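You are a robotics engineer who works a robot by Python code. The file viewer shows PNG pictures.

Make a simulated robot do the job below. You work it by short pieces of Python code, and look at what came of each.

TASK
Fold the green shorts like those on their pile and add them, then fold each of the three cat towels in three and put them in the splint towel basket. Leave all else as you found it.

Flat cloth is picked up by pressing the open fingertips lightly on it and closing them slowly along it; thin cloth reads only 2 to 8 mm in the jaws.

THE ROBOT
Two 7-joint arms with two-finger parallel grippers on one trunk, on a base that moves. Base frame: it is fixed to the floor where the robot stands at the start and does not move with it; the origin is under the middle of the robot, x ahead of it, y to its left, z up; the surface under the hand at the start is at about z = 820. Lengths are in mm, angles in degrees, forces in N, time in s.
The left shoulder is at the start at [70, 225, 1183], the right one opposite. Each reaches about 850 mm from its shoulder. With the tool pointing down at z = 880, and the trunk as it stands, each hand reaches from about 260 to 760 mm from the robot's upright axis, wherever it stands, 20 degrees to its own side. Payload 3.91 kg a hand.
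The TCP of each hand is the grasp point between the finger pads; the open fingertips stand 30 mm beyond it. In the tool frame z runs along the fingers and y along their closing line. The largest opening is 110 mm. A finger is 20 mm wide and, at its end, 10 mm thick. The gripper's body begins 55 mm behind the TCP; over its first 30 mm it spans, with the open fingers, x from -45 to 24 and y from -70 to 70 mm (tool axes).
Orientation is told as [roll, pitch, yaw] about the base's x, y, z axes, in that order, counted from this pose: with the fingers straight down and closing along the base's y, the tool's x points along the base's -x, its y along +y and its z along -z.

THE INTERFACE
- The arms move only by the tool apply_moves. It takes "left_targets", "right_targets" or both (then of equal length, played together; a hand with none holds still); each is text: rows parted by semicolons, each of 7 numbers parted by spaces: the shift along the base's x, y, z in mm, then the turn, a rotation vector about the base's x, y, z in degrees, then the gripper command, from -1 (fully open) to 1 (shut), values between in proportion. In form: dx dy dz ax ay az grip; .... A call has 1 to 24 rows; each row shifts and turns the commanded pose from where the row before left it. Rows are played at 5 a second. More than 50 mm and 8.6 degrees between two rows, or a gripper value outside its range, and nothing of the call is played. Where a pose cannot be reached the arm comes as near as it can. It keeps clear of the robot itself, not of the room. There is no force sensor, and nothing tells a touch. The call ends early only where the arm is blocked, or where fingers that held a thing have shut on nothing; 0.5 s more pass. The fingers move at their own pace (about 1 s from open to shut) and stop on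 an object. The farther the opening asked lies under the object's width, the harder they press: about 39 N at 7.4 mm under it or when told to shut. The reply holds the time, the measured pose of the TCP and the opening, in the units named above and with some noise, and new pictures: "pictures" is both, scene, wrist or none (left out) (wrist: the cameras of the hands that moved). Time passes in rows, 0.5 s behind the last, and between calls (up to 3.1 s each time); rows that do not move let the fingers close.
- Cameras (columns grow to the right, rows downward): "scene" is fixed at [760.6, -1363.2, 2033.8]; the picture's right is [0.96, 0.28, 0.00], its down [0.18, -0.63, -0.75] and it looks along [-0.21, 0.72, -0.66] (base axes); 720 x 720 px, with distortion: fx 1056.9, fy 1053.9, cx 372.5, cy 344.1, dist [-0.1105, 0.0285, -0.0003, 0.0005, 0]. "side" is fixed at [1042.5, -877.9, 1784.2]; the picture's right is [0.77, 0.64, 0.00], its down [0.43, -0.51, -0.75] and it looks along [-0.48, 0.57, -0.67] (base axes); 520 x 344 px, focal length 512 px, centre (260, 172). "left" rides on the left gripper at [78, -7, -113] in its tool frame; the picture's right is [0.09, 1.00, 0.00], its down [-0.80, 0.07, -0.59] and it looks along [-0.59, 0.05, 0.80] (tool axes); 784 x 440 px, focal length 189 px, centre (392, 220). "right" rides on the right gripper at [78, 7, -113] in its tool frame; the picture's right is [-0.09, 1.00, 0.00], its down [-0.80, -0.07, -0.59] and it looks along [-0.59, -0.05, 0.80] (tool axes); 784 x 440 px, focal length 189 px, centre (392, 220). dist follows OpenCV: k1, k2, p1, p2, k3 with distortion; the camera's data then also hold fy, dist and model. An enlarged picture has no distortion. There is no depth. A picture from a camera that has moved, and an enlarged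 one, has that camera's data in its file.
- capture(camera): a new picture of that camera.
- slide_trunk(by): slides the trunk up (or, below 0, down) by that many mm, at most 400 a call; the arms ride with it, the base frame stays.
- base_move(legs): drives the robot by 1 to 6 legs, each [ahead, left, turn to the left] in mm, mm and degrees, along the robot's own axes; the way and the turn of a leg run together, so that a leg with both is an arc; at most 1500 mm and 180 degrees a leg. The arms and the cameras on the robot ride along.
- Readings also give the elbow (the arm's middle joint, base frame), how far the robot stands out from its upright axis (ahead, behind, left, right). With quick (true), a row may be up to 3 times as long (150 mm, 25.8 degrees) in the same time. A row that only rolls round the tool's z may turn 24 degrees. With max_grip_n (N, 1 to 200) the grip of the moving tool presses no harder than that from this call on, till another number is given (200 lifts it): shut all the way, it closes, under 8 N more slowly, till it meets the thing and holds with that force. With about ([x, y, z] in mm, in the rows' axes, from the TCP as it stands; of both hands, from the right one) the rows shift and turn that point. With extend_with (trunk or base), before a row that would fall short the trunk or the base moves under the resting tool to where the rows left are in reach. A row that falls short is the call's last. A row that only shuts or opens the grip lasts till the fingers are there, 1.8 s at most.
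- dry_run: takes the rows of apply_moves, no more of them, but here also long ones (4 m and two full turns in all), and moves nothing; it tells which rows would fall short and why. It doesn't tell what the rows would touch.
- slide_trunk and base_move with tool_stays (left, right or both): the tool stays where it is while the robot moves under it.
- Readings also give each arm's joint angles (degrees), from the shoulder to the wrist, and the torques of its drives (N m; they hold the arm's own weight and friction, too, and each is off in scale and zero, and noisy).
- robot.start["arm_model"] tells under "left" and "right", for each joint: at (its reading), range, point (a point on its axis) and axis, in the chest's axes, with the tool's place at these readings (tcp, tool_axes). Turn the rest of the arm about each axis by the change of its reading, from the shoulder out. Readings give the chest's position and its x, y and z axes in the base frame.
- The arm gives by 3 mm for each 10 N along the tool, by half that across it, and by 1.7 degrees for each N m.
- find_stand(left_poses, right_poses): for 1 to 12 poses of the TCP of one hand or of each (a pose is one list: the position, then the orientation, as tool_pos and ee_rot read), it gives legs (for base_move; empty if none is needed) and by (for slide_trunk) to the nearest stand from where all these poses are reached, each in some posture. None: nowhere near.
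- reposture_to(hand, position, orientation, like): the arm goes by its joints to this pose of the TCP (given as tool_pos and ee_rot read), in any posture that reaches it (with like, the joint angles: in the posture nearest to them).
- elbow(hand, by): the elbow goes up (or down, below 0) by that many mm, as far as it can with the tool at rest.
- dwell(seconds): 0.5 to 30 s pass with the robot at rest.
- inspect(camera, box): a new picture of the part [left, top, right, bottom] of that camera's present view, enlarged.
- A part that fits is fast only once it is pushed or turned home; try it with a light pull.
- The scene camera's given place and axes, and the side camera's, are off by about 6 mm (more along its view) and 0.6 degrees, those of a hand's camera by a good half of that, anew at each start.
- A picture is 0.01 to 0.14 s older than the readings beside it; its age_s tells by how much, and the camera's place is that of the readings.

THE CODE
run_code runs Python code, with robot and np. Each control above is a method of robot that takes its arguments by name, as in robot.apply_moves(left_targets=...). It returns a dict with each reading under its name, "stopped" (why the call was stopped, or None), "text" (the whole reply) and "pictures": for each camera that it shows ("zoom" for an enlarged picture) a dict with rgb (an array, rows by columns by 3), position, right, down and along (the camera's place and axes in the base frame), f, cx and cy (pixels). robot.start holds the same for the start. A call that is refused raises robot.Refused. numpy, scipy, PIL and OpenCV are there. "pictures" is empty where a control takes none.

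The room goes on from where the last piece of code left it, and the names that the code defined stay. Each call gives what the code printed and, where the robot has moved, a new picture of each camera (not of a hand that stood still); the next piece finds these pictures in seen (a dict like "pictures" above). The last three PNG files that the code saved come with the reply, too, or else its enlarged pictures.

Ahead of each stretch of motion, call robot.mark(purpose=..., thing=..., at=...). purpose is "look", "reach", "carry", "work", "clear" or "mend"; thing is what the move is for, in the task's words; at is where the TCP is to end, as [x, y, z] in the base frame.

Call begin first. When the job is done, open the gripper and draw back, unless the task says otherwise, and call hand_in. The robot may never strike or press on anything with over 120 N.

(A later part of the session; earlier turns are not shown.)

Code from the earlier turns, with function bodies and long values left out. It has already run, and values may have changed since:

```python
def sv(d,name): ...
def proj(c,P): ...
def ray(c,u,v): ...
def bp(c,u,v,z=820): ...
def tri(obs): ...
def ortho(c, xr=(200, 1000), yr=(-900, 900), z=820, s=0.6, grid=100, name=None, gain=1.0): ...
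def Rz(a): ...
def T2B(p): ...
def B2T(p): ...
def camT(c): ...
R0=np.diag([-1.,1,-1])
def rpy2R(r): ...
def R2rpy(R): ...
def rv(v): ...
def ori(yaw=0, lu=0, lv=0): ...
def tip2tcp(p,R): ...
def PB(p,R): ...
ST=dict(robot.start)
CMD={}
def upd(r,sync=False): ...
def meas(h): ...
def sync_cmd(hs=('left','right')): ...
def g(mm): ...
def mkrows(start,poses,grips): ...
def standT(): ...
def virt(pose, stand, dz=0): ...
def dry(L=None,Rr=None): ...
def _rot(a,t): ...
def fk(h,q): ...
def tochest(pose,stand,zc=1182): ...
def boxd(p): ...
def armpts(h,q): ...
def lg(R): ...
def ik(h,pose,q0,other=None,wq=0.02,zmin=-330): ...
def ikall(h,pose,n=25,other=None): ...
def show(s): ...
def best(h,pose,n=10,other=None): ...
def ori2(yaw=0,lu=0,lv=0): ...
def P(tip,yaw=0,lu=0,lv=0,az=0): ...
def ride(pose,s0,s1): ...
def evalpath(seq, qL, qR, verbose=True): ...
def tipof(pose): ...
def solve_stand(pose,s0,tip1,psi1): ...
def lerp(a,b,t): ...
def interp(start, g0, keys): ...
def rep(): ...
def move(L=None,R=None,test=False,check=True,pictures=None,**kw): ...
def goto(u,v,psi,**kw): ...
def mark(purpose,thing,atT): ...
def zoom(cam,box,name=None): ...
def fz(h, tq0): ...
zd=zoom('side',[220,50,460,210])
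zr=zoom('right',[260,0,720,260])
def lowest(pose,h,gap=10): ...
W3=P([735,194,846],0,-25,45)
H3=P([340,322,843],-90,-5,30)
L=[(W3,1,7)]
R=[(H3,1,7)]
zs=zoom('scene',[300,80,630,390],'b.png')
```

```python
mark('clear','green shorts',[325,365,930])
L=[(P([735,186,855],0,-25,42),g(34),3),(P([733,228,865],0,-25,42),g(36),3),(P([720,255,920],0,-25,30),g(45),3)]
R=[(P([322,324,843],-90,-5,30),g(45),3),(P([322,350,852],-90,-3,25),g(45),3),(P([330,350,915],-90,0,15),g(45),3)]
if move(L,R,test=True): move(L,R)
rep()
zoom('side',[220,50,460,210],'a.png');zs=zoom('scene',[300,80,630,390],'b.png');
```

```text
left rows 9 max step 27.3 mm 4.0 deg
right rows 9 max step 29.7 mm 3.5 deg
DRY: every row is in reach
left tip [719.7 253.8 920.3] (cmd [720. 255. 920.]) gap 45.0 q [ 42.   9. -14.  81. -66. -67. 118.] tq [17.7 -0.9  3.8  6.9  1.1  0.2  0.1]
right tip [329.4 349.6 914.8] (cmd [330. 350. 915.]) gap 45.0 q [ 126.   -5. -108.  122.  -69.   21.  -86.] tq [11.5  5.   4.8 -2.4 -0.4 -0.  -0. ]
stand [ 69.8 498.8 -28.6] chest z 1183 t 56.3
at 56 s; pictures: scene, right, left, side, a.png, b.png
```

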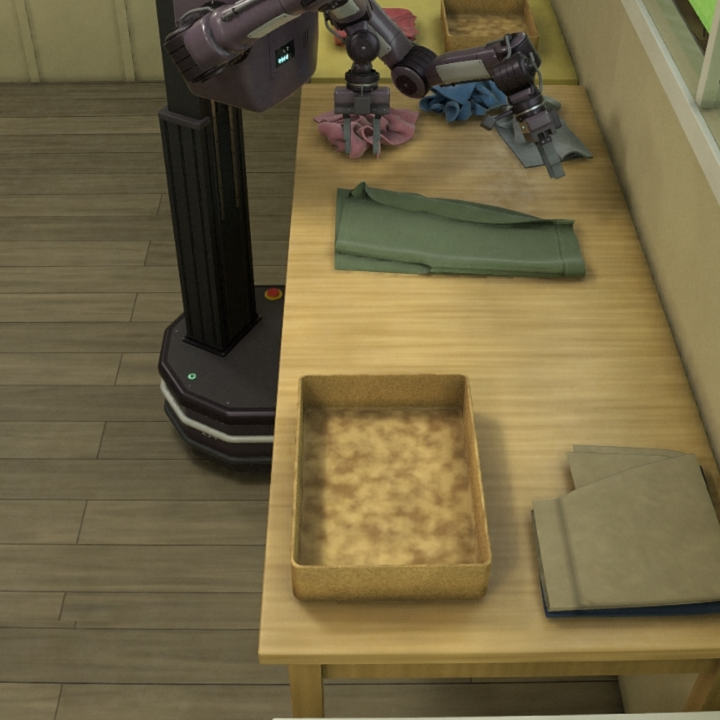

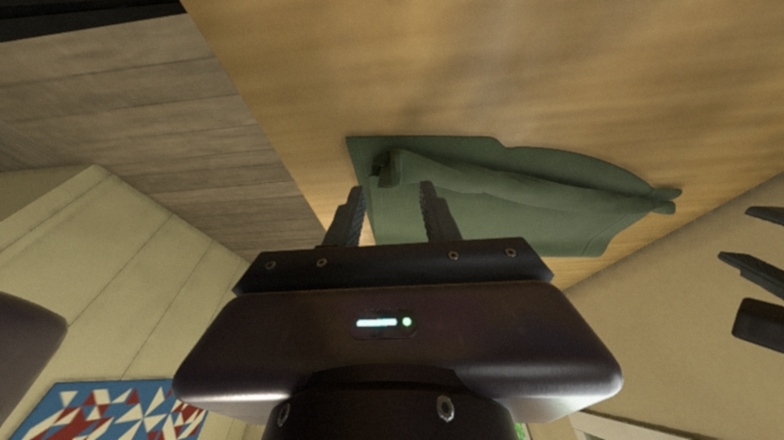

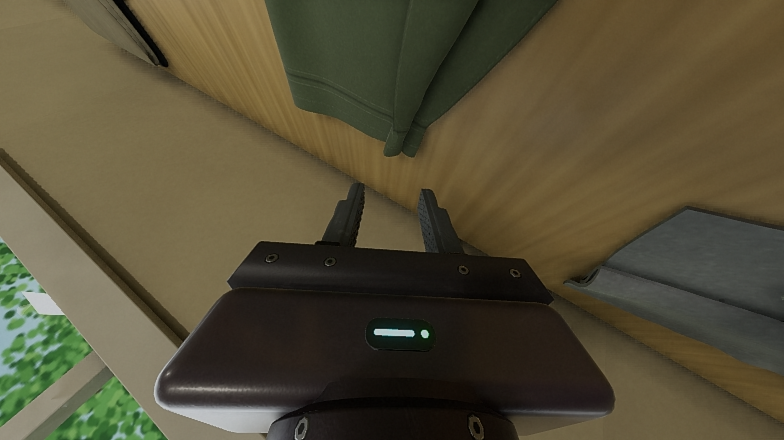

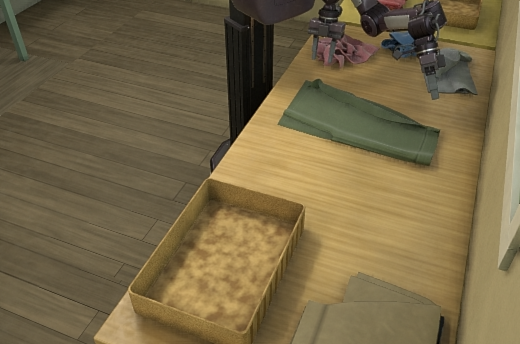

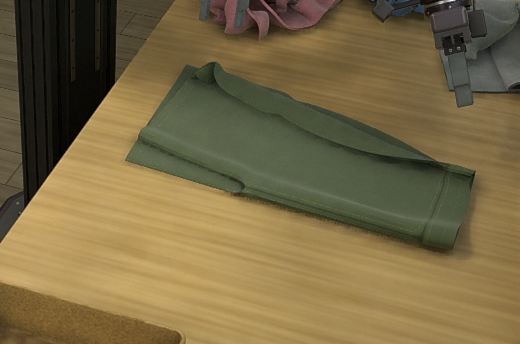

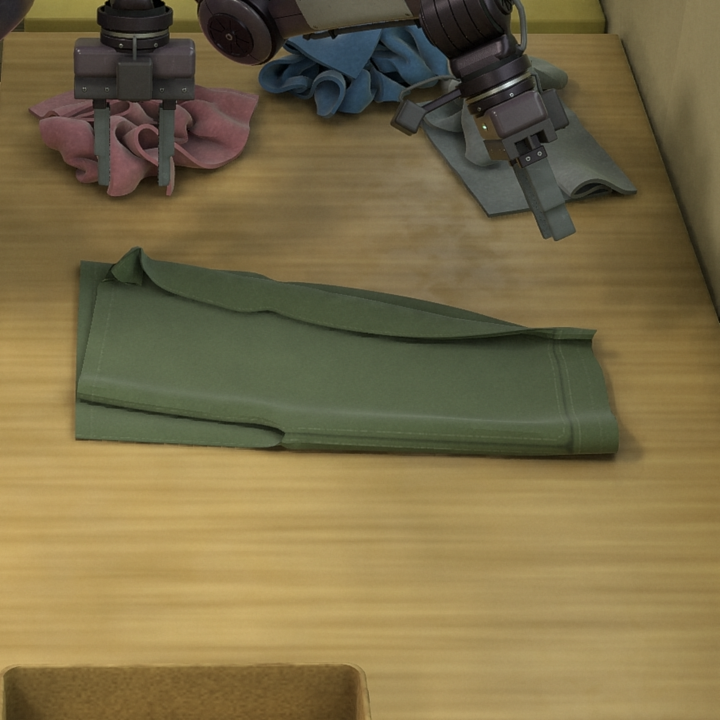

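```python
zs=zoom('scene',[320,120,600,400]); zd=zoom('side',[265,60,455,186])
# refine the side camera against the scene camera with table points
from scipy.optimize import least_squares
ortho(zs,xr=(230,800),yr=(0,420),z=830,s=1.8,grid=50,name='a.png',gain=1.2)
ortho(zd,xr=(230,800),yr=(0,420),z=830,s=1.8,grid=50,name='b.png',gain=1.2)
zr=zoom('right',[330,110,700,280]); ortho(zr,xr=(230,800),yr=(0,420),z=830,s=1.8,grid=50,name='c.png',gain=1.2)
```

```text
at 56 s; pictures: a.png, b.png, c.png
```

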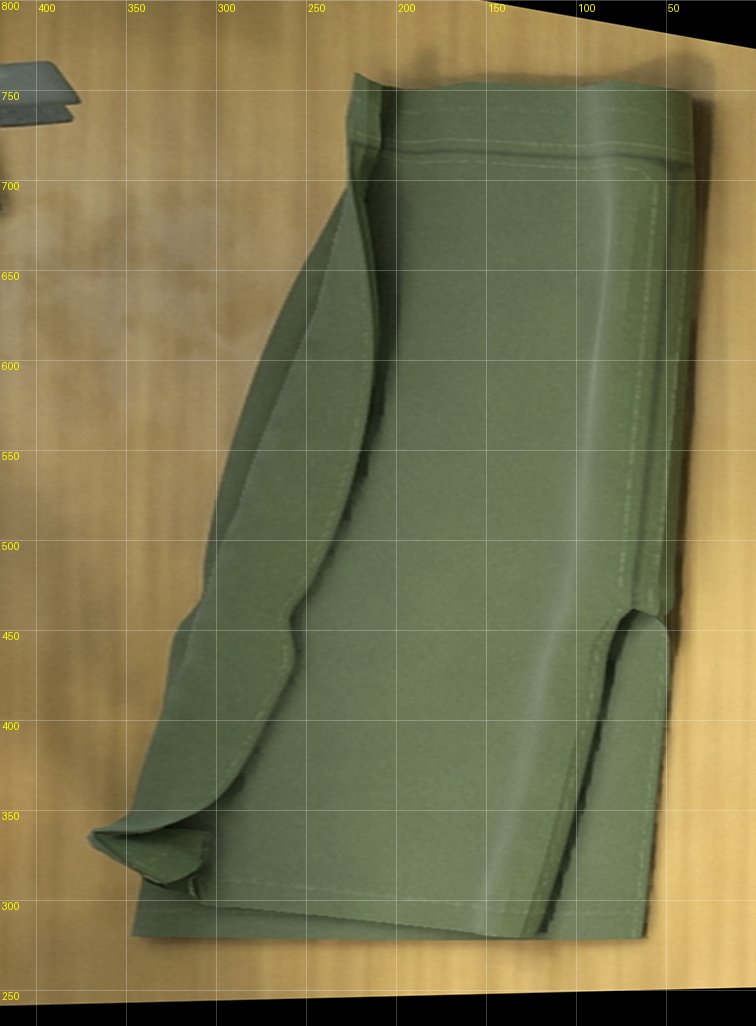

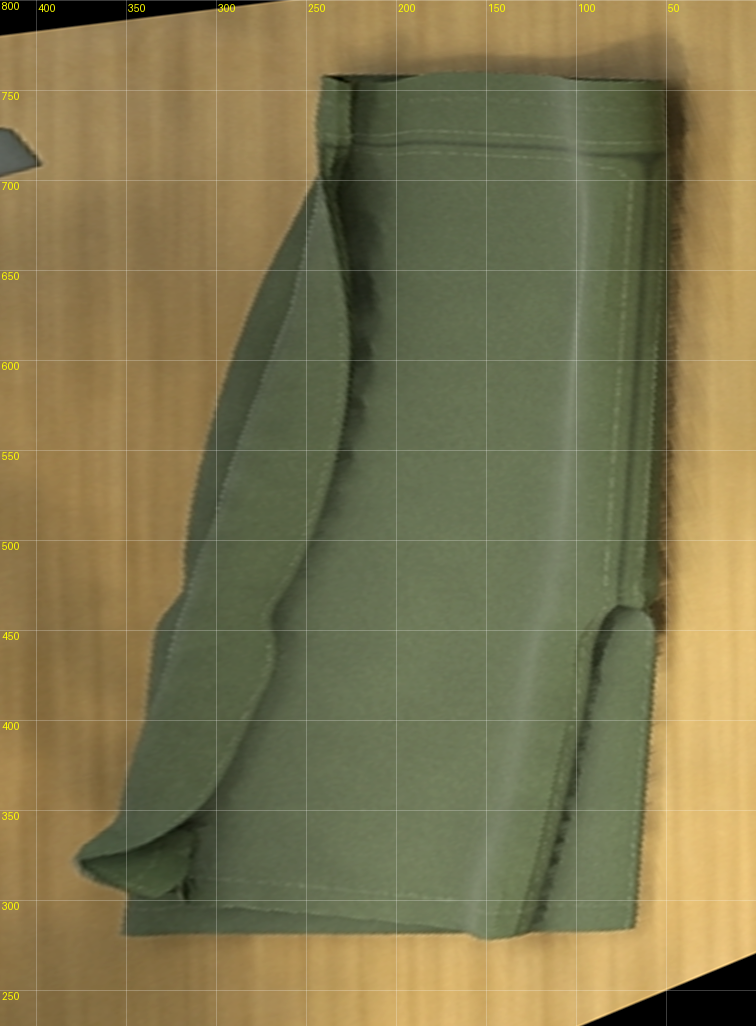

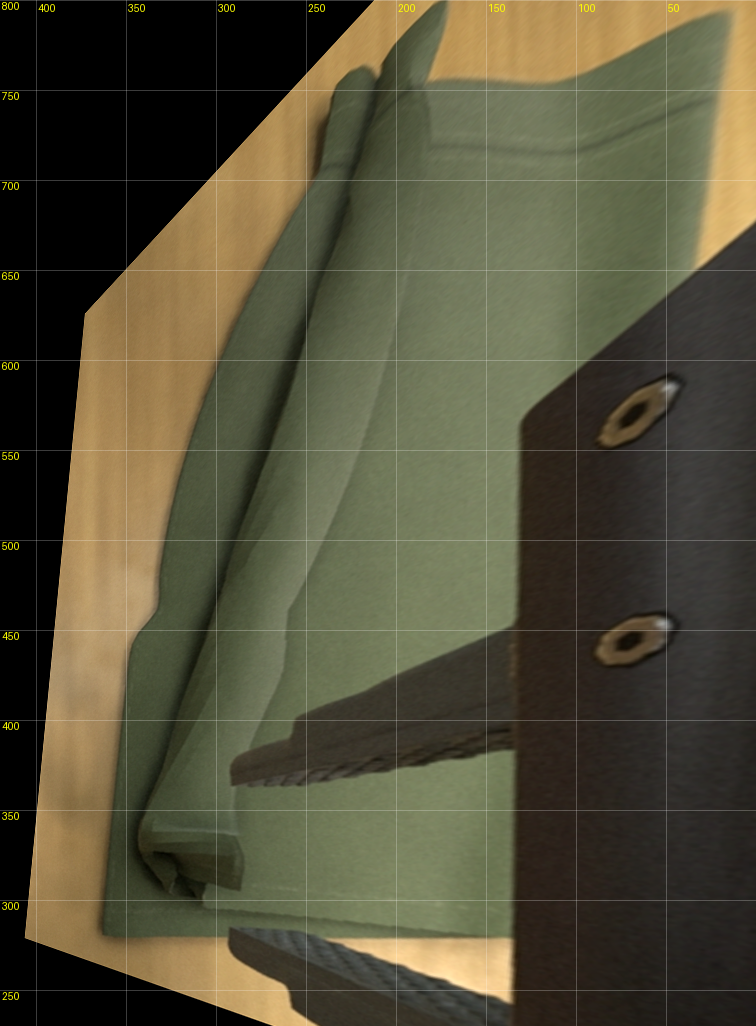

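```python
mark('work','green shorts',[443,352,860])
R=[(P([385,265,880],-90,0,8,az=-12),g(100),5),(P([410,243,842],-90,0,5,az=-17),g(105),3),(P([412,248,828.5],-90,0,5,az=-17),g(105),2),(P([440,340,828.5],-90,0,5,az=-17),g(105),7),(P([448,368,850],-90,0,5,az=-17),g(105),2),(P([455,360,900],-90,0,3,az=-15),g(100),2)]
if move(None,R,test=True): move(None,R)
rep()
zoom('side',[220,50,460,210],'a.png');zs=zoom('scene',[320,120,600,400],'b.png');
```

```text
right rows 21 max step 30.5 mm 2.8 deg
DRY: every row is in reach
left tip [719.8 254.3 919.8] (cmd [720. 255. 920.]) gap 45.0 q [ 42.   9. -14.  81. -67. -68. 118.] tq [17.1 -0.5  3.5  6.8  1.   0.2  0.2]
right tip [454.6 360.6 900.2] (cmd [455. 360. 900.]) gap 100.2 q [ 116.   -4. -114.   96.  -65.   23.  -94.] tq [16.2  3.4  6.3 -2.9 -0.2  0.   0. ]
stand [ 69.8 498.8 -28.6] chest z 1182 t 61.1
at 61 s; pictures: scene, right, side, a.png, b.png
```

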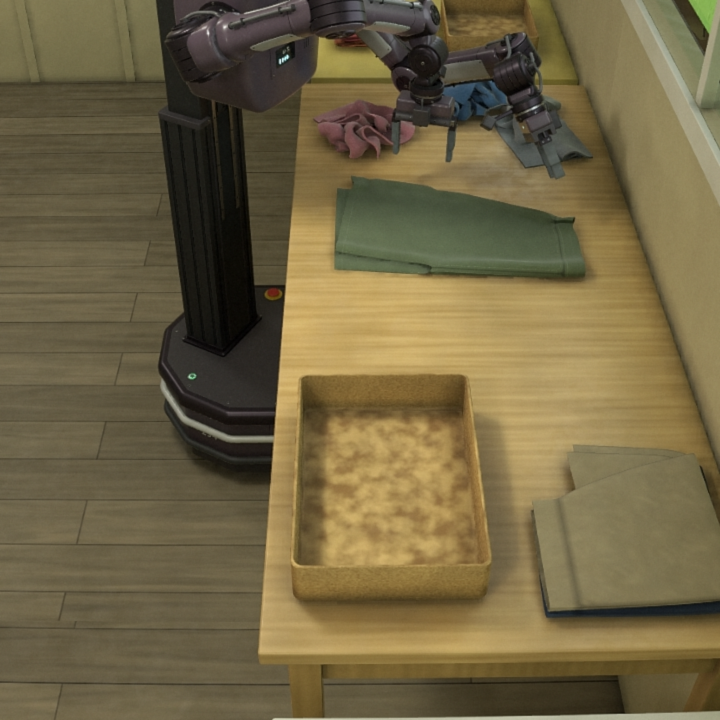

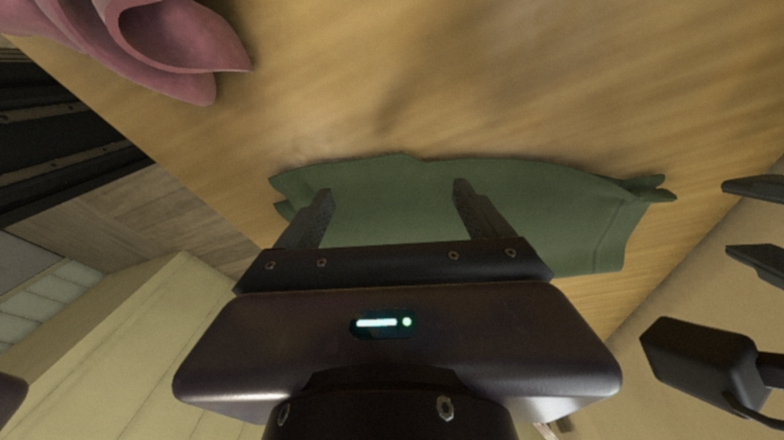

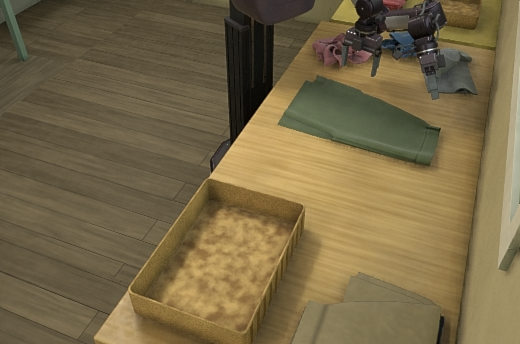

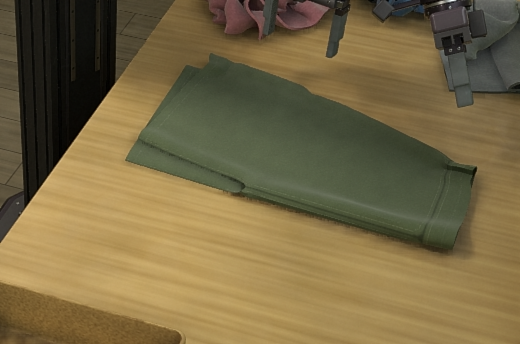

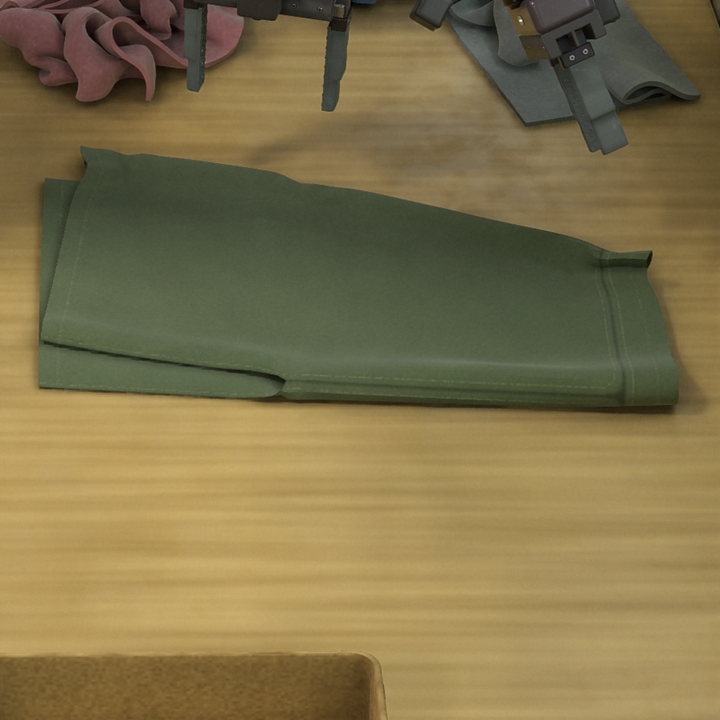

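```python
ortho(zs,xr=(230,800),yr=(0,450),z=826,s=1.8,grid=50,name='a.png',gain=1.2)
zl=zoom('left',[250,0,560,175],'c.png'); ortho(zl,xr=(500,820),yr=(0,380),z=826,s=2.4,grid=50,name='b.png',gain=1.6)
```

```text
at 61 s; pictures: a.png, c.png, b.png
```

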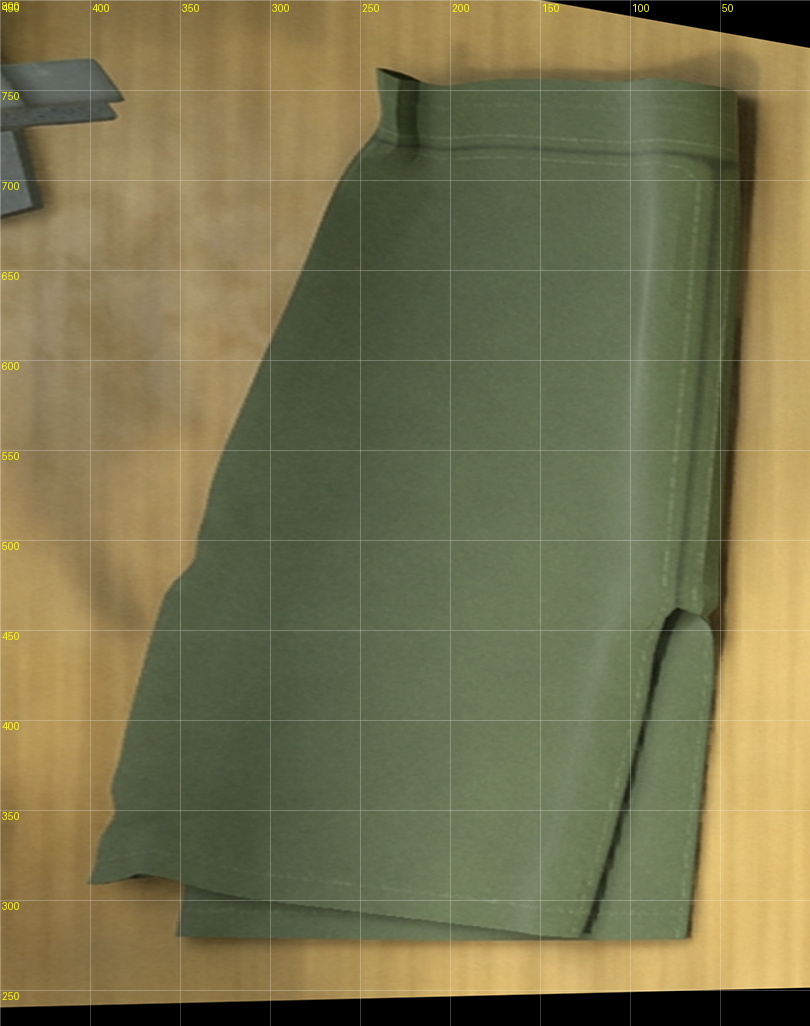

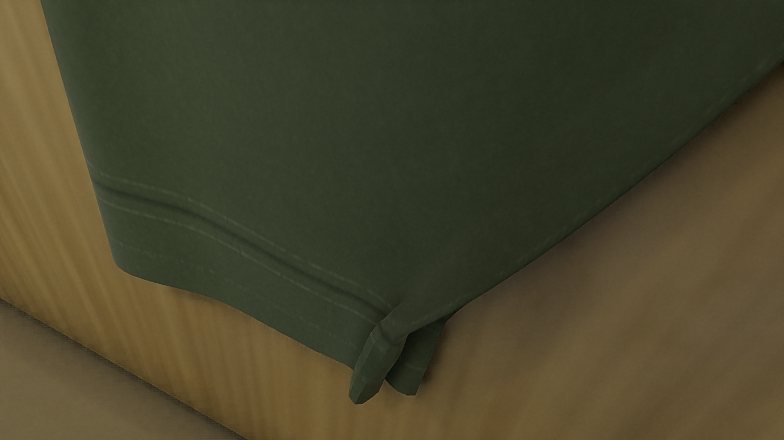

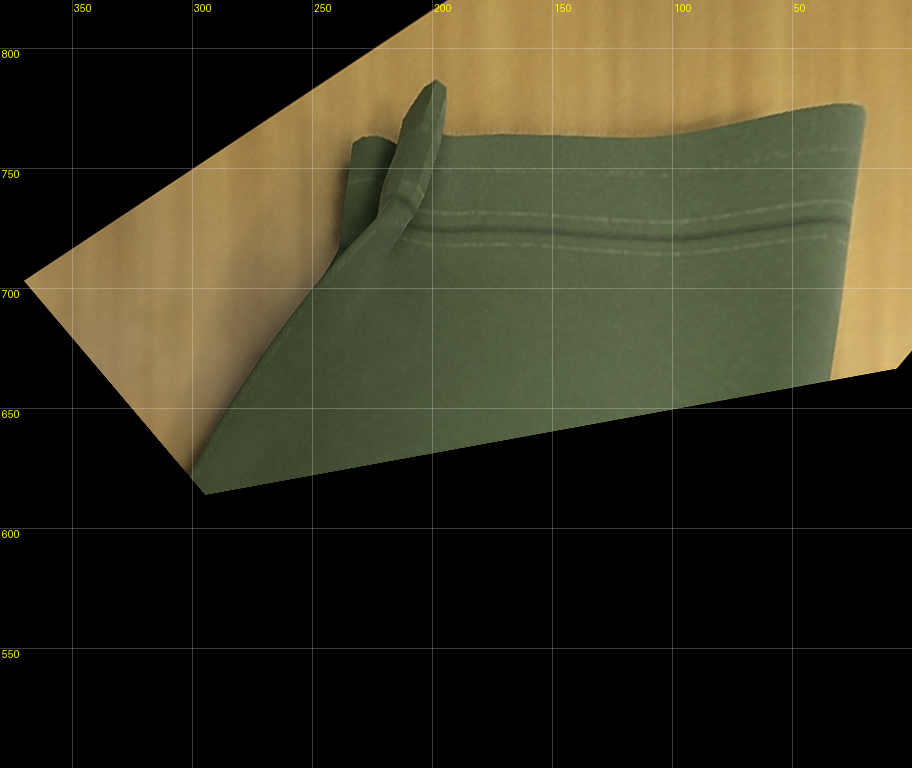

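```python
mark('work','green shorts',[322,138,855])
R=[(P([345,175,895],-90),g(55),6),(P([322,138,840],-90),g(46),3),(P([322,138,825],-90),g(46),3),(P([322,138,824.5],-90),g(14),4),(P([322,138,824.5],-90),1,3)]
move(None,R); rep()
zoom('scene',[320,170,480,330],'a.png');zoom('right',[300,130,490,250],'b.png');
```

```text
left tip [718.8 253.3 920.3] (cmd [720. 255. 920.]) gap 45.0 q [ 42.   9. -14.  81. -67. -68. 118.] tq [17.6 -0.6  3.9  7.   1.   0.3  0.2]
right tip [320.9 137.2 826. ] (cmd [322.  138.  824.5]) gap 2.2 q [ 110.   46. -127.  121.  -64.    1. -138.] tq [12.9 -1.5  5.1 -0.6 -0.3  0.1 -0. ]
stand [ 69.8 498.8 -28.6] chest z 1182 t 67.2
at 67 s; pictures: scene, right, side, a.png, b.png
```

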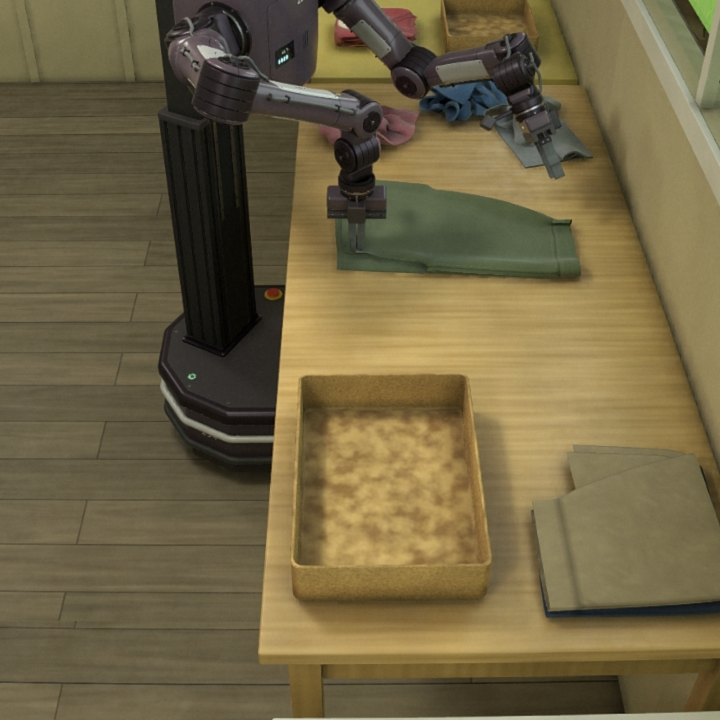

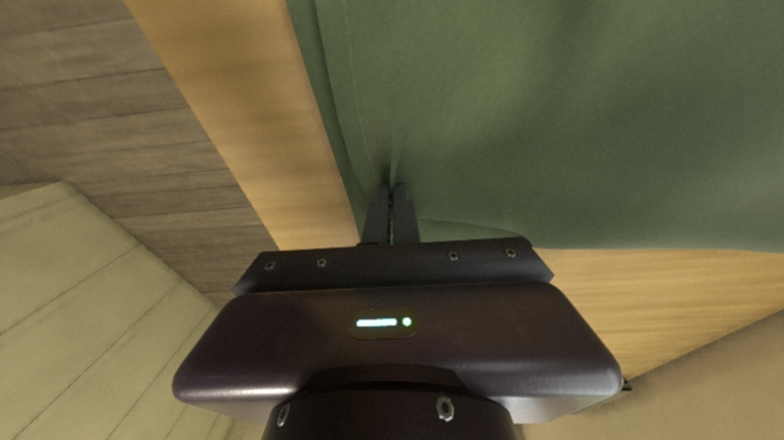

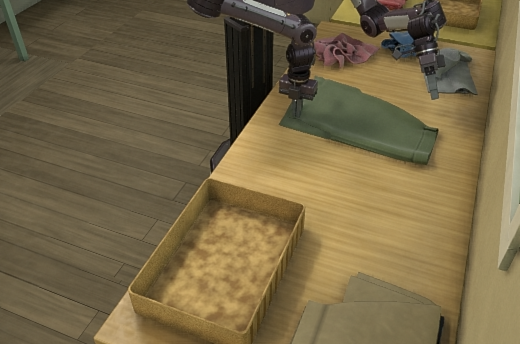

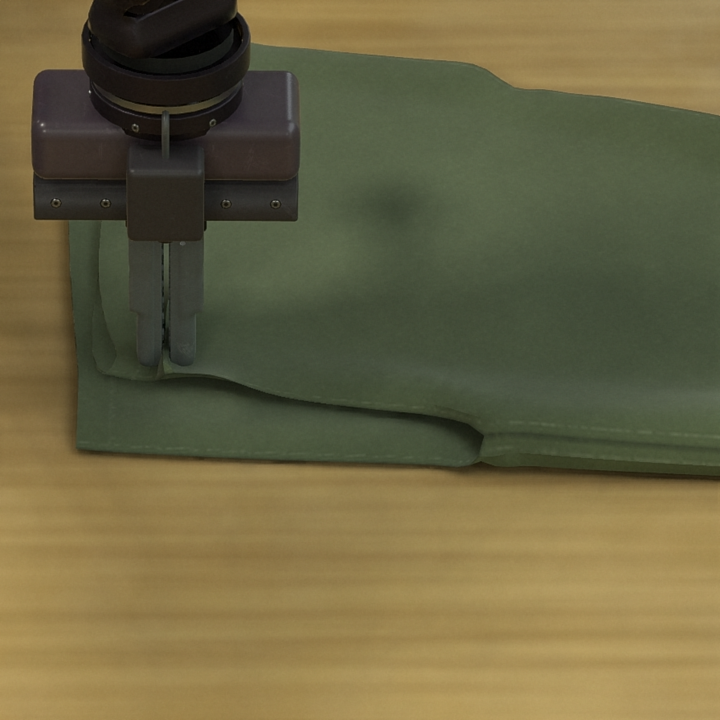

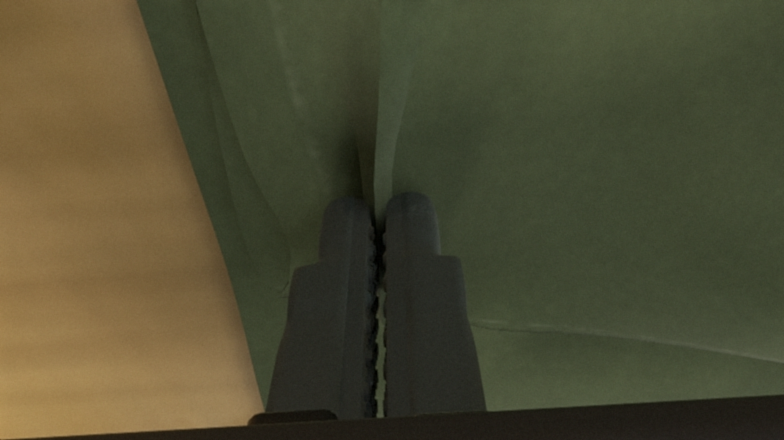

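```python
mark('work','green shorts',[322,82,860])
move(None,[(P([322,130,840],-90),1,2),(P([320,82,838],-90),1,6)]); rep()
zs=zoom('scene',[320,120,600,400],'a.png'); ortho(zs,xr=(230,800),yr=(0,450),z=826,s=1.8,grid=50,name='b.png',gain=1.2);
```

```text
left tip [718.8 252.8 920.2] (cmd [720. 255. 920.]) gap 45.0 q [ 42.   9. -14.  81. -67. -68. 118.] tq [17.2 -0.9  3.7  6.3  1.   0.3  0.1]
right tip [319.9  82.8 838. ] (cmd [320.  82. 838.]) gap 2.2 q [ 114.   52. -129.  116.  -66.    4. -149.] tq [14.1 -3.1  6.6 -0.6 -0.1 -0.   0. ]
stand [ 69.8 498.8 -28.6] chest z 1182 t 70.0
at 70 s; pictures: scene, right, side, a.png, b.png
```

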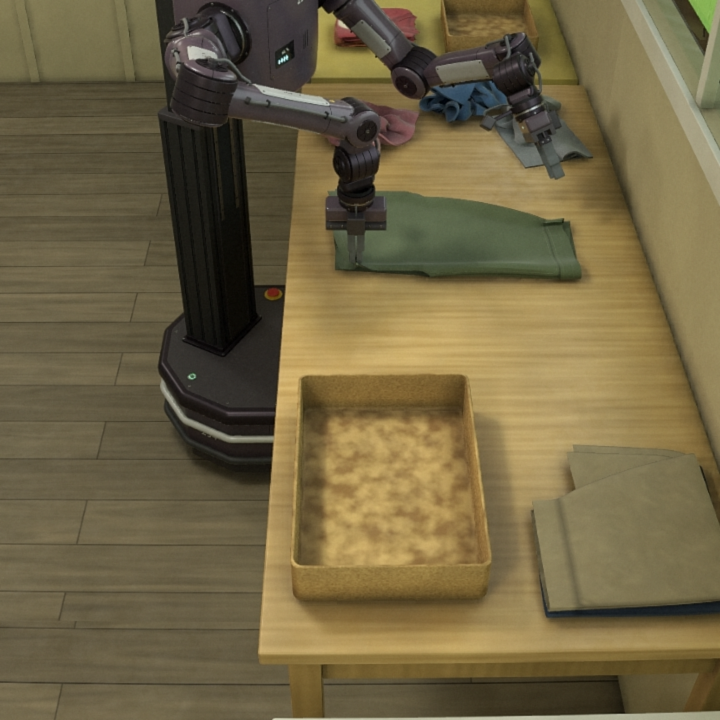

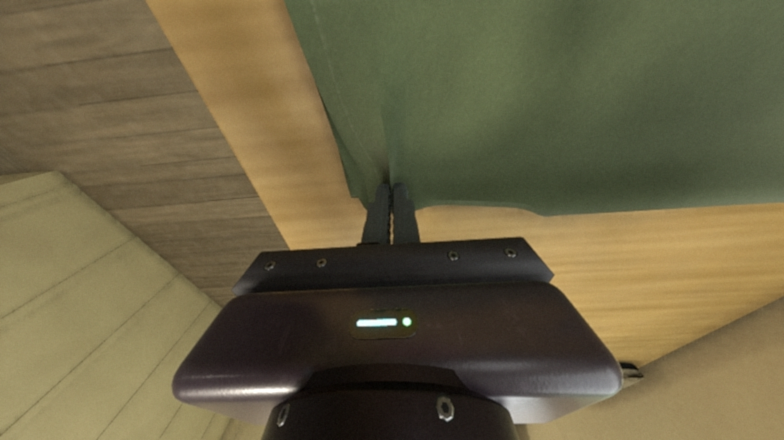

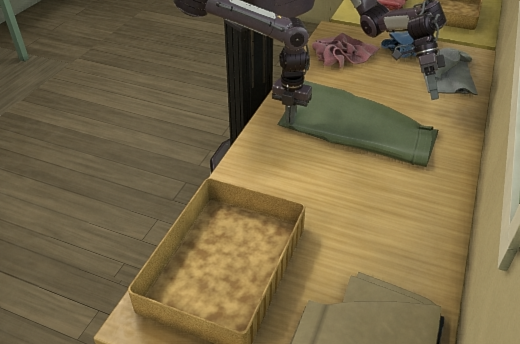

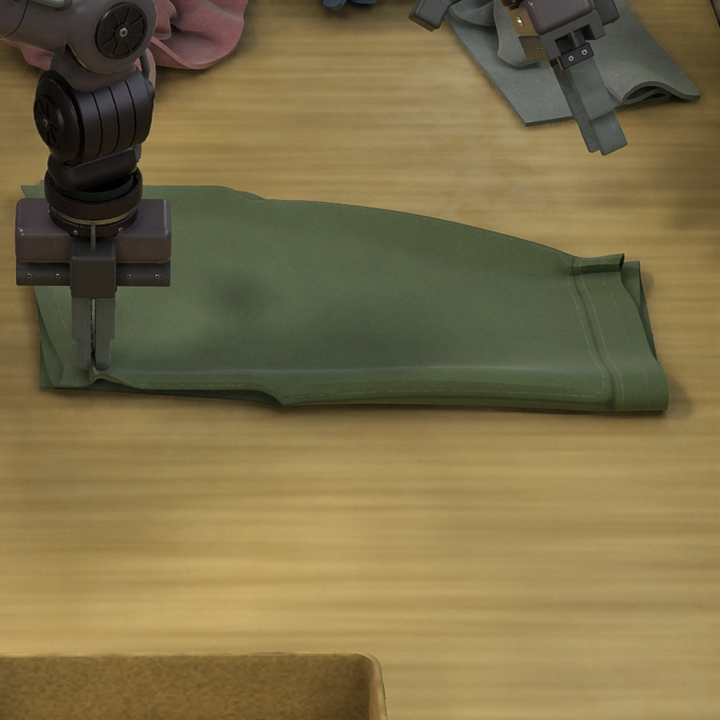

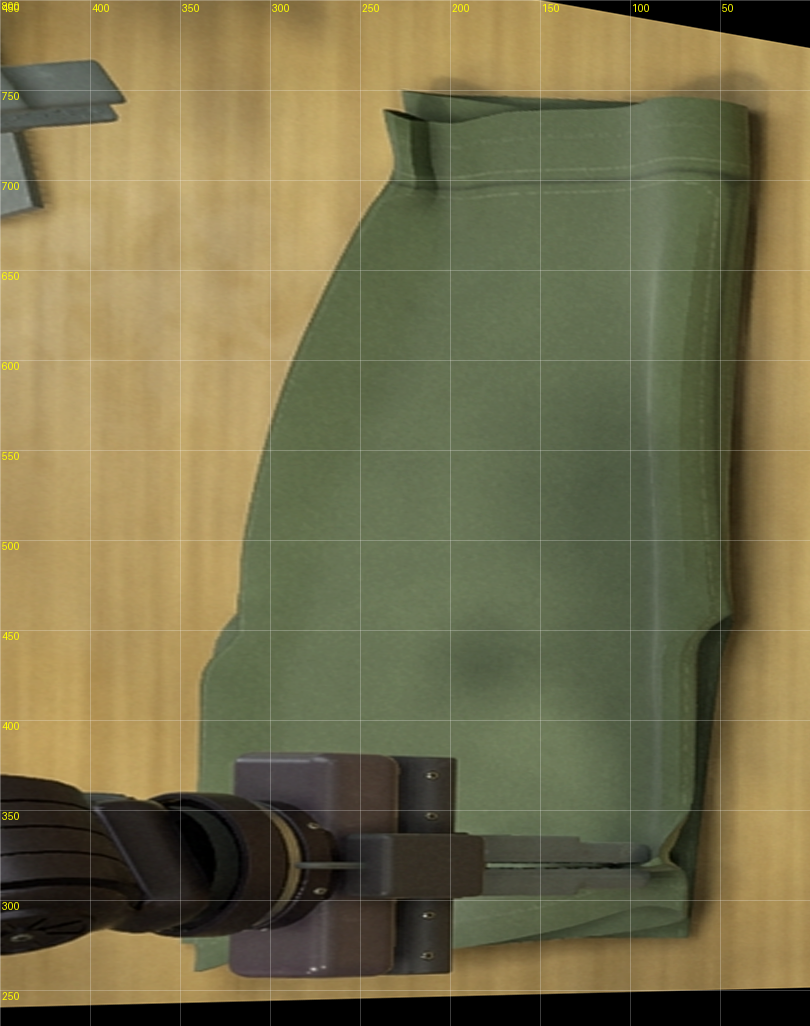

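```python
move(None,[(P([328,87,828],-90),1,3),(P([328,87,826.5],-90),g(40),4)])
mark('clear','green shorts',[400,100,990])
move(None,[(P([335,88,880],-95),g(50),3),(P([400,100,960],-125),g(60),5)]); rep()
zs=zoom('scene',[320,120,600,400],'a.png'); ortho(zs,xr=(230,800),yr=(0,450),z=826,s=1.8,grid=50,name='b.png',gain=1.2);
zl=zoom('left',[250,0,560,175]); ortho(zl,xr=(500,820),yr=(0,380),z=826,s=2.4,grid=50,name='c.png',gain=1.6)
```

```text
left tip [718.9 253.1 920.2] (cmd [720. 255. 920.]) gap 45.0 q [ 42.   9. -14.  81. -67. -68. 118.] tq [17.  -0.9  3.5  6.9  0.9  0.3  0.1]
right tip [399.7 101.6 960.9] (cmd [400. 100. 960.]) gap 61.0 q [ 125.   38. -122.  105.  -74.   23. -111.] tq [16.8 -1.9  6.7 -3.2  0.   0.2 -0. ]
stand [ 69.8 498.8 -28.6] chest z 1182 t 79.1
at 79 s; pictures: scene, right, side, a.png, b.png, c.png
```

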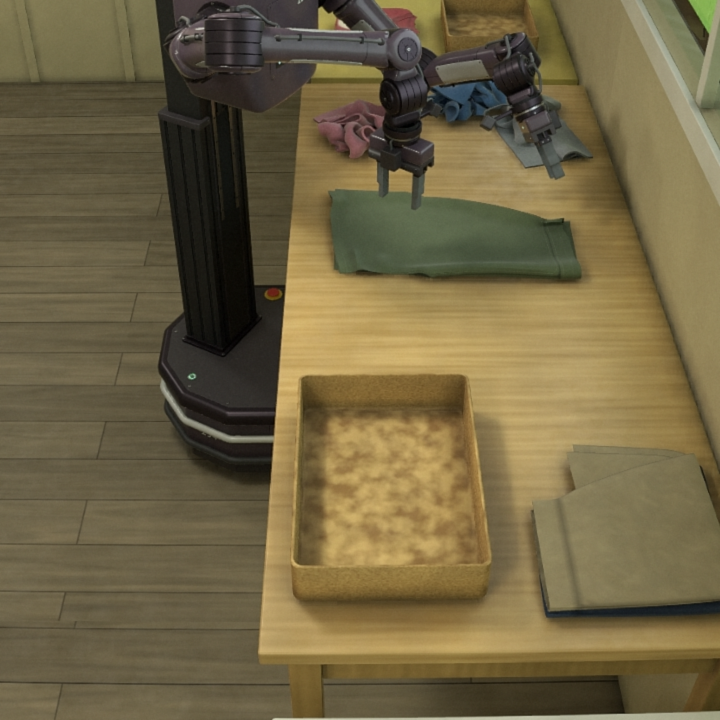

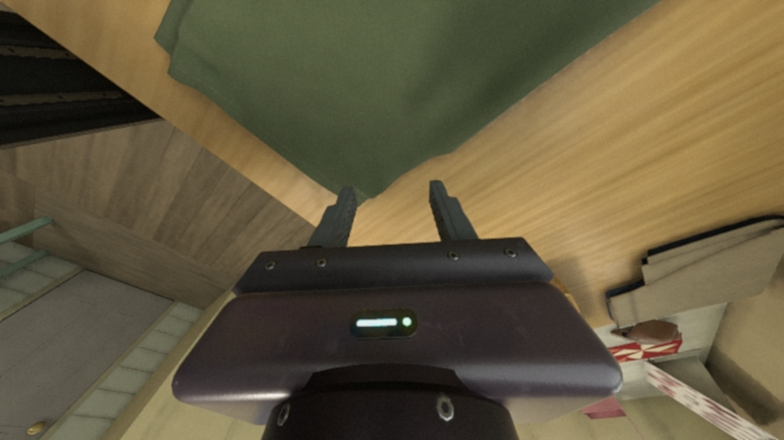

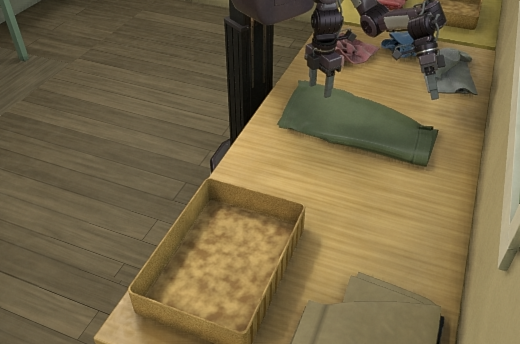

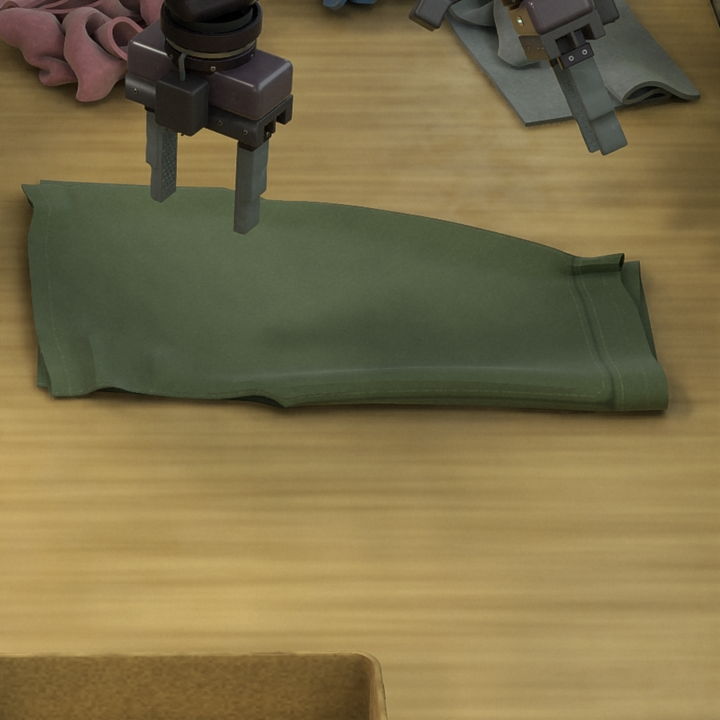

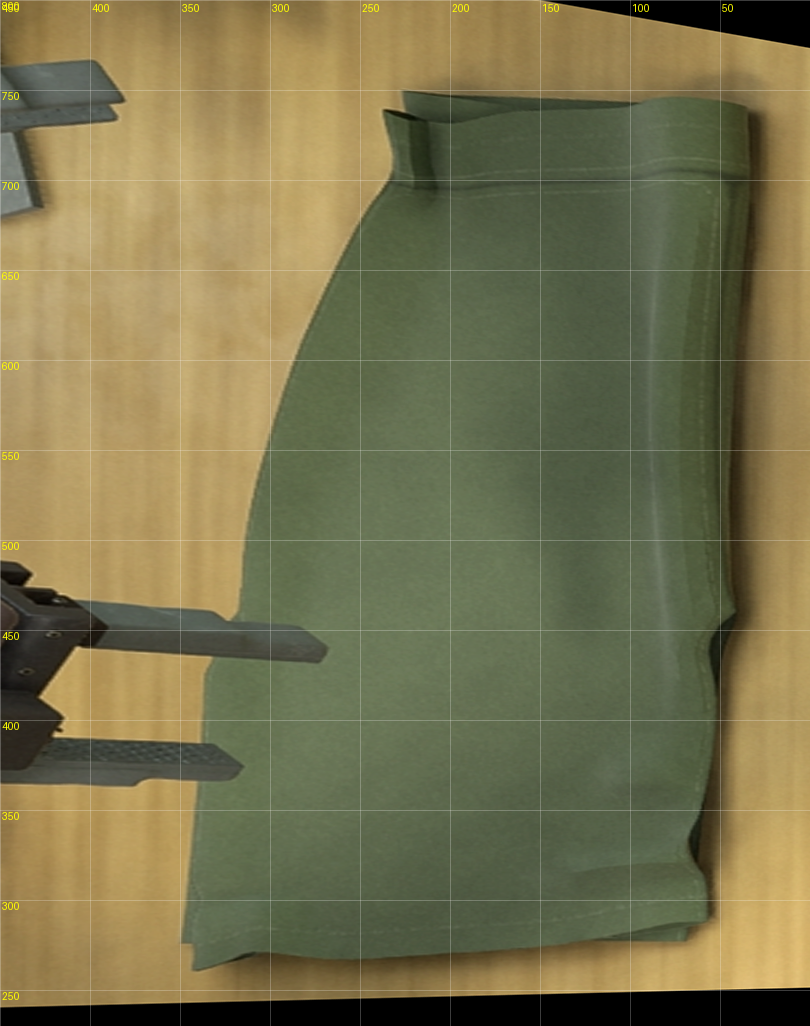

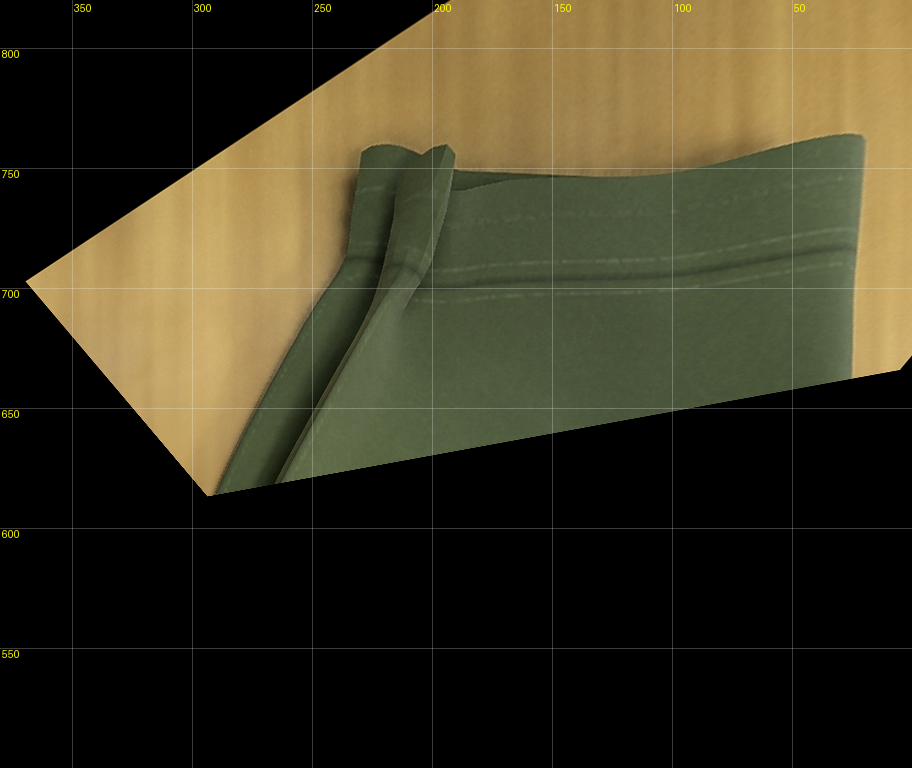

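```python
def Q(tip,az=0,lean=0,roll=0,yaw=0):
    # az: pointing direction; lean: fingers tip forward along az; roll>0: body leans to the left of az
    R=Rz(np.radians(az))@rv([-roll,0,0])@rv([0,-lean,0])@Rz(np.radians(yaw))@R0
    return tip2tcp(tip,R),R
for sA,sB in [((-20,128,0),(-130,128,0)),((-90,128,0),(-90,128,0))]:
  print(sA,sB)
  seq=[(Q([727,217,829],-30,45,4),Q([724,42,829],30,45,-4),sA,1182),(Q([712,191,831],-30,45,4),Q([710,66,831],30,45,-4),sA,1182),
     (Q([540,191,985],-30,45,4),Q([540,66,985],30,45,-4),sA,1182),(Q([430,191,985],-30,45,4),Q([430,66,985],30,45,-4),sB,1182),
     (Q([257,191,848],-35,45,10),Q([257,66,848],35,45,-10),sB,1182),(Q([470,290,828],0,0,0,-90),Q([470,70,828],0,0,0,90),sB,1182)]
  o=evalpath(seq,ST['left_joint angles'],[70,10,-70,60,-50,-40,-120])
```

```text
(-20, 128, 0) (-130, 128, 0)
L [ 51.  18. -38.  55. -45. -27.  49.] err 0.0 mar 39 clr 174 elbow [ 301.  305. -169.] 
   R [ 109.   -4. -147.   81.  -34.  -23. -172.] err 235.2 mar 0 clr 174 elbow [ 354. -198.   83.] | apart 76
L [ 49.  18. -38.  60. -44. -30.  52.] err 0.0 mar 40 clr 168 elbow [ 295.  302. -178.] 
   R [ 110.   -6. -147.   82.  -33.  -23. -172.] err 218.5 mar 0 clr 169 elbow [ 351. -187.   89.] | apart 36
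L [ 61.  45. -52. 114. -69. -30. 110.] err 0.0 mar 15 clr 223 elbow [270. 422. -95.] 
   R [ 150.   -3. -147.  123.  -24.  -18. -172.] err 116.8 mar 0 clr 87 elbow [ 232. -203.  250.] | apart 42
L [ 66.  47. -58. 114. -66. -28. 112.] err 0.0 mar 18 clr 224 elbow [270. 429. -77.] 
   R [ 150.   -3. -147.  123.  -24.  -18. -172.] err 116.8 mar 0 clr 87 elbow [ 232. -203.  250.] | apart 42
L [ 39.  69. -74. 137. -23. -35.  87.] err 0.0 mar 7 clr 102 elbow [150. 496. -93.] 
   R [ 128.   -7. -147.  141.  -26.  -53. -172.] err 87.8 mar 0 clr 56 elbow [ 310. -180.  170.] | apart 76
L [  98.   17. -121.   61.  -68.   20.   46.] err 0.1 mar 16 clr 213 elbow [357. 294.  30.] 
   R [ 114.  -23. -147.  124.  -73.  -50. -172.] err 435.2 mar 0 clr 63 elbow [ 322. -100.   94.] | apart 217
(-90, 128, 0) (-90, 128, 0)
L [  78.    3. -111.   16.  -24.   23.   97.] err 0.3 mar 14 clr 184 elbow [359. 219. -69.] 
   R [ 103.   -3. -147.   65.  -27.  -14. -172.] err 266.4 mar 0 clr 181 elbow [ 361. -201.   54.] | apart 82
L [  80.    8. -109.   31.  -24.   14.   99.] err 0.0 mar 29 clr 195 elbow [360. 247. -58.] 
   R [ 105.   -5. -147.   67.  -28.  -15. -172.] err 252.2 mar 0 clr 177 elbow [ 359. -191.   61.] | apart 43
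L [ 100.   43. -101.  101.  -43.  -11.  117.] err 0.0 mar 41 clr 243 elbow [295. 414.  39.] 
   R [ 142.   -3. -147.  110.  -27.  -15. -172.] err 149.7 mar 0 clr 106 elbow [ 264. -202.  226.] | apart 34
L [ 102.   54. -101.  125.  -48.  -21.  127.] err 0.0 mar 19 clr 192 elbow [257. 452.  40.] 
   R [ 154.   -3. -147.  130.  -21.  -20. -172.] err 98.1 mar 0 clr 70 elbow [ 212. -203.  262.] | apart 48
L [  77.   70. -123.  143.   -4.  -38.   86.] err 0.1 mar 1 clr 63 elbow [180. 499. -35.] 
   R [ 125.   -8. -147.  144.  -26.  -59. -172.] err 69.8 mar 0 clr 29 elbow [ 318. -175.  156.] | apart 80
L [ 104.   22. -128.   77.  -61.   20.   56.] err 0.0 mar 19 clr 217 elbow [345. 318.  60.] 
   R [ 111.  -23. -147.  128.  -78.  -54. -172.] err 405.1 mar 0 clr 39 elbow [ 327. -100.   81.] | apart 217
at 79 s; pictures: none, as the robot has not moved
```

```python
sA=(-20,128,0); sB=(-130,128,0)
for yaw in (0,180):
    print('yaw',yaw)
    for s in ikall('right',tochest(Q([724,42,829],30,45,-4,yaw),sA),25): print('  ',show(s))
    for s in ikall('right',tochest(Q([257,66,848],35,45,-10,yaw),sB),25): print('  end',show(s))
print(ST['right_joint angles'])
```

```text
yaw 0
   [  91.   22. -127.   62.  -13.    5.  116.] err 0.0 mar 20 clr 225 elbow [ 351. -323.   -6.]
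   [ 71.  27. -84.  59. -33.  -6.  84.] err 0.0 mar 50 clr 222 elbow [ 329. -344.  -88.]
   [ 46.  13. -25.  56. -45. -35.  39.] err 0.0 mar 36 clr 154 elbow [ 291. -286. -192.]
   [ 58.  23. -57.  57. -41. -17.  65.] err 0.0 mar 43 clr 200 elbow [ 313. -330. -138.]
   [ 38.  -3.   3.  59. -35. -53.   5.] err 0.0 mar 20 clr 98 elbow [ 268. -210. -223.]
  end [-10.  41. -18. 136. -49. -43.  69.] err 0.0 mar 8 clr 102 elbow [  46. -420. -230.]
  end [ 11.  61. -44. 137. -33. -38.  81.] err 0.0 mar 7 clr 102 elbow [ 111. -483. -152.]
  end [  67.   68. -103.  138.  -16.  -35.   93.] err 0.0 mar 6 clr 102 elbow [ 186. -497.  -57.]
  end [ 37.  68. -71. 137. -24. -36.  87.] err 0.0 mar 7 clr 102 elbow [ 151. -497. -103.]
  end [-65. 138.  22. 138.   9. -35. 110.] err 0.1 mar 1 clr 102 elbow [ 281. -422.   79.]
  end [-19. -14.  11. 133. -84. -60.  42.] err 2.1 mar 0 clr 20 elbow [ -12. -158. -282.]
yaw 180
   [  46.   13.  -26.   56.  -45.  -35. -140.] err 0.0 mar 32 clr 155 elbow [ 291. -286. -191.]
   [  91.   22. -127.   62.  -13.    5.  -64.] err 0.0 mar 20 clr 225 elbow [ 351. -323.   -5.]
   [ 74.  27. -91.  60. -31.  -4. -91.] err 0.0 mar 50 clr 225 elbow [ 333. -345.  -74.]
   [ 37. -15.  18.  62. -17. -61. 156.] err 0.0 mar 8 clr 76 elbow [ 258. -153. -220.]
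   [ 96. -23. 140.  57.  40. -15.  18.] err 0.1 mar 0 clr 163 elbow [ 348. -122.   16.]
  end [ 32.  67. -67. 137. -25. -37. -94.] err 0.0 mar 7 clr 102 elbow [ 145. -496. -110.]
  end [ -10.   41.  -18.  136.  -49.  -43. -111.] err 0.0 mar 8 clr 102 elbow [  46. -420. -230.]
  end [  89.   63. -127.  138.   -9.  -35.  -82.] err 0.0 mar 6 clr 102 elbow [ 216. -488.  -16.]
  end [-65. 138.  22. 138.   9. -35. -69.] err 0.1 mar 1 clr 102 elbow [ 281. -422.   79.]
  end [ -19.  -14.   11.  133.  -84.  -60. -138.] err 2.1 mar 0 clr 20 elbow [ -11. -158. -282.]
[124.9, 38.0, -122.1, 105.1, -74.3, 23.3, -111.0]
at 79 s; pictures: none, as the robot has not moved
```

```python
sA=(-20,128,0); sB=(-150,128,0)
seq=[(Q([727,217,829],-30,45,4),Q([724,42,829],30,45,-4,180),sA,1182),(Q([712,191,831],-30,45,4),Q([710,66,831],30,45,-4,180),sA,1182),
     (Q([550,191,985],-30,45,4),Q([550,66,985],30,45,-4,180),sA,1182),
     (Q([257,191,848],-35,45,10),Q([257,66,848],35,45,-10,180),sB,1182),(Q([470,290,828],0,0,0,-90),Q([470,70,828],0,0,0,-90),sB,1182)]
o=evalpath(seq,ST['left_joint angles'],[80,25,-100,60,-30,0,-80])
s0=standT()
print([tipof(ride(CMD[h],s0,sA)).round() for h in CMD])
for f in (.25,.5,.75): print([tipof(ride(CMD[h],s0,tuple(np.array(s0)*(1-f)+np.array(sA)*f))).round() for h in CMD])
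```

```text
L [ 51.  18. -38.  55. -45. -27.  49.] err 0.0 mar 39 clr 174 elbow [ 301.  305. -169.] 
   R [  80.   26. -102.   60.  -26.   -1.  -84.] err 0.0 mar 45 clr 228 elbow [ 339. -343.  -54.] | apart 142
L [ 49.  18. -38.  60. -44. -30.  52.] err 0.0 mar 40 clr 168 elbow [ 295.  302. -178.] 
   R [  80.   26. -101.   65.  -27.   -5.  -82.] err 0.0 mar 46 clr 227 elbow [ 339. -341.  -54.] | apart 92
L [ 61.  43. -51. 112. -69. -30. 108.] err 0.0 mar 15 clr 227 elbow [273. 418. -98.] 
   R [ 95.  49. -94. 114. -49. -19. -59.] err 0.0 mar 30 clr 227 elbow [ 277. -441.   19.] | apart 92
L [ 33.  66. -64. 134. -28. -34.  87.] err 0.0 mar 10 clr 122 elbow [ 150.  489. -111.] 
   R [  75.   65. -109.  134.  -17.  -33.  -83.] err 0.0 mar 10 clr 122 elbow [ 203. -491.  -44.] | apart 105
L [  96.   13. -123.   52.  -68.   24.   42.] err 0.1 mar 16 clr 207 elbow [362. 271.  23.] 
   R [  96.   -5. -131.   42.  -64.   34. -127.] err 0.1 mar 16 clr 181 elbow [ 364. -186.   20.] | apart 64
[array([668., 225., 920.]), array([461., -64., 960.])]
[array([723., 245., 920.]), array([425.,  52., 960.])]
[array([715., 238., 920.]), array([443.,   9., 960.])]
[array([697., 232., 920.]), array([456., -30., 960.])]
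at 79 s; pictures: none, as the robot has not moved
```

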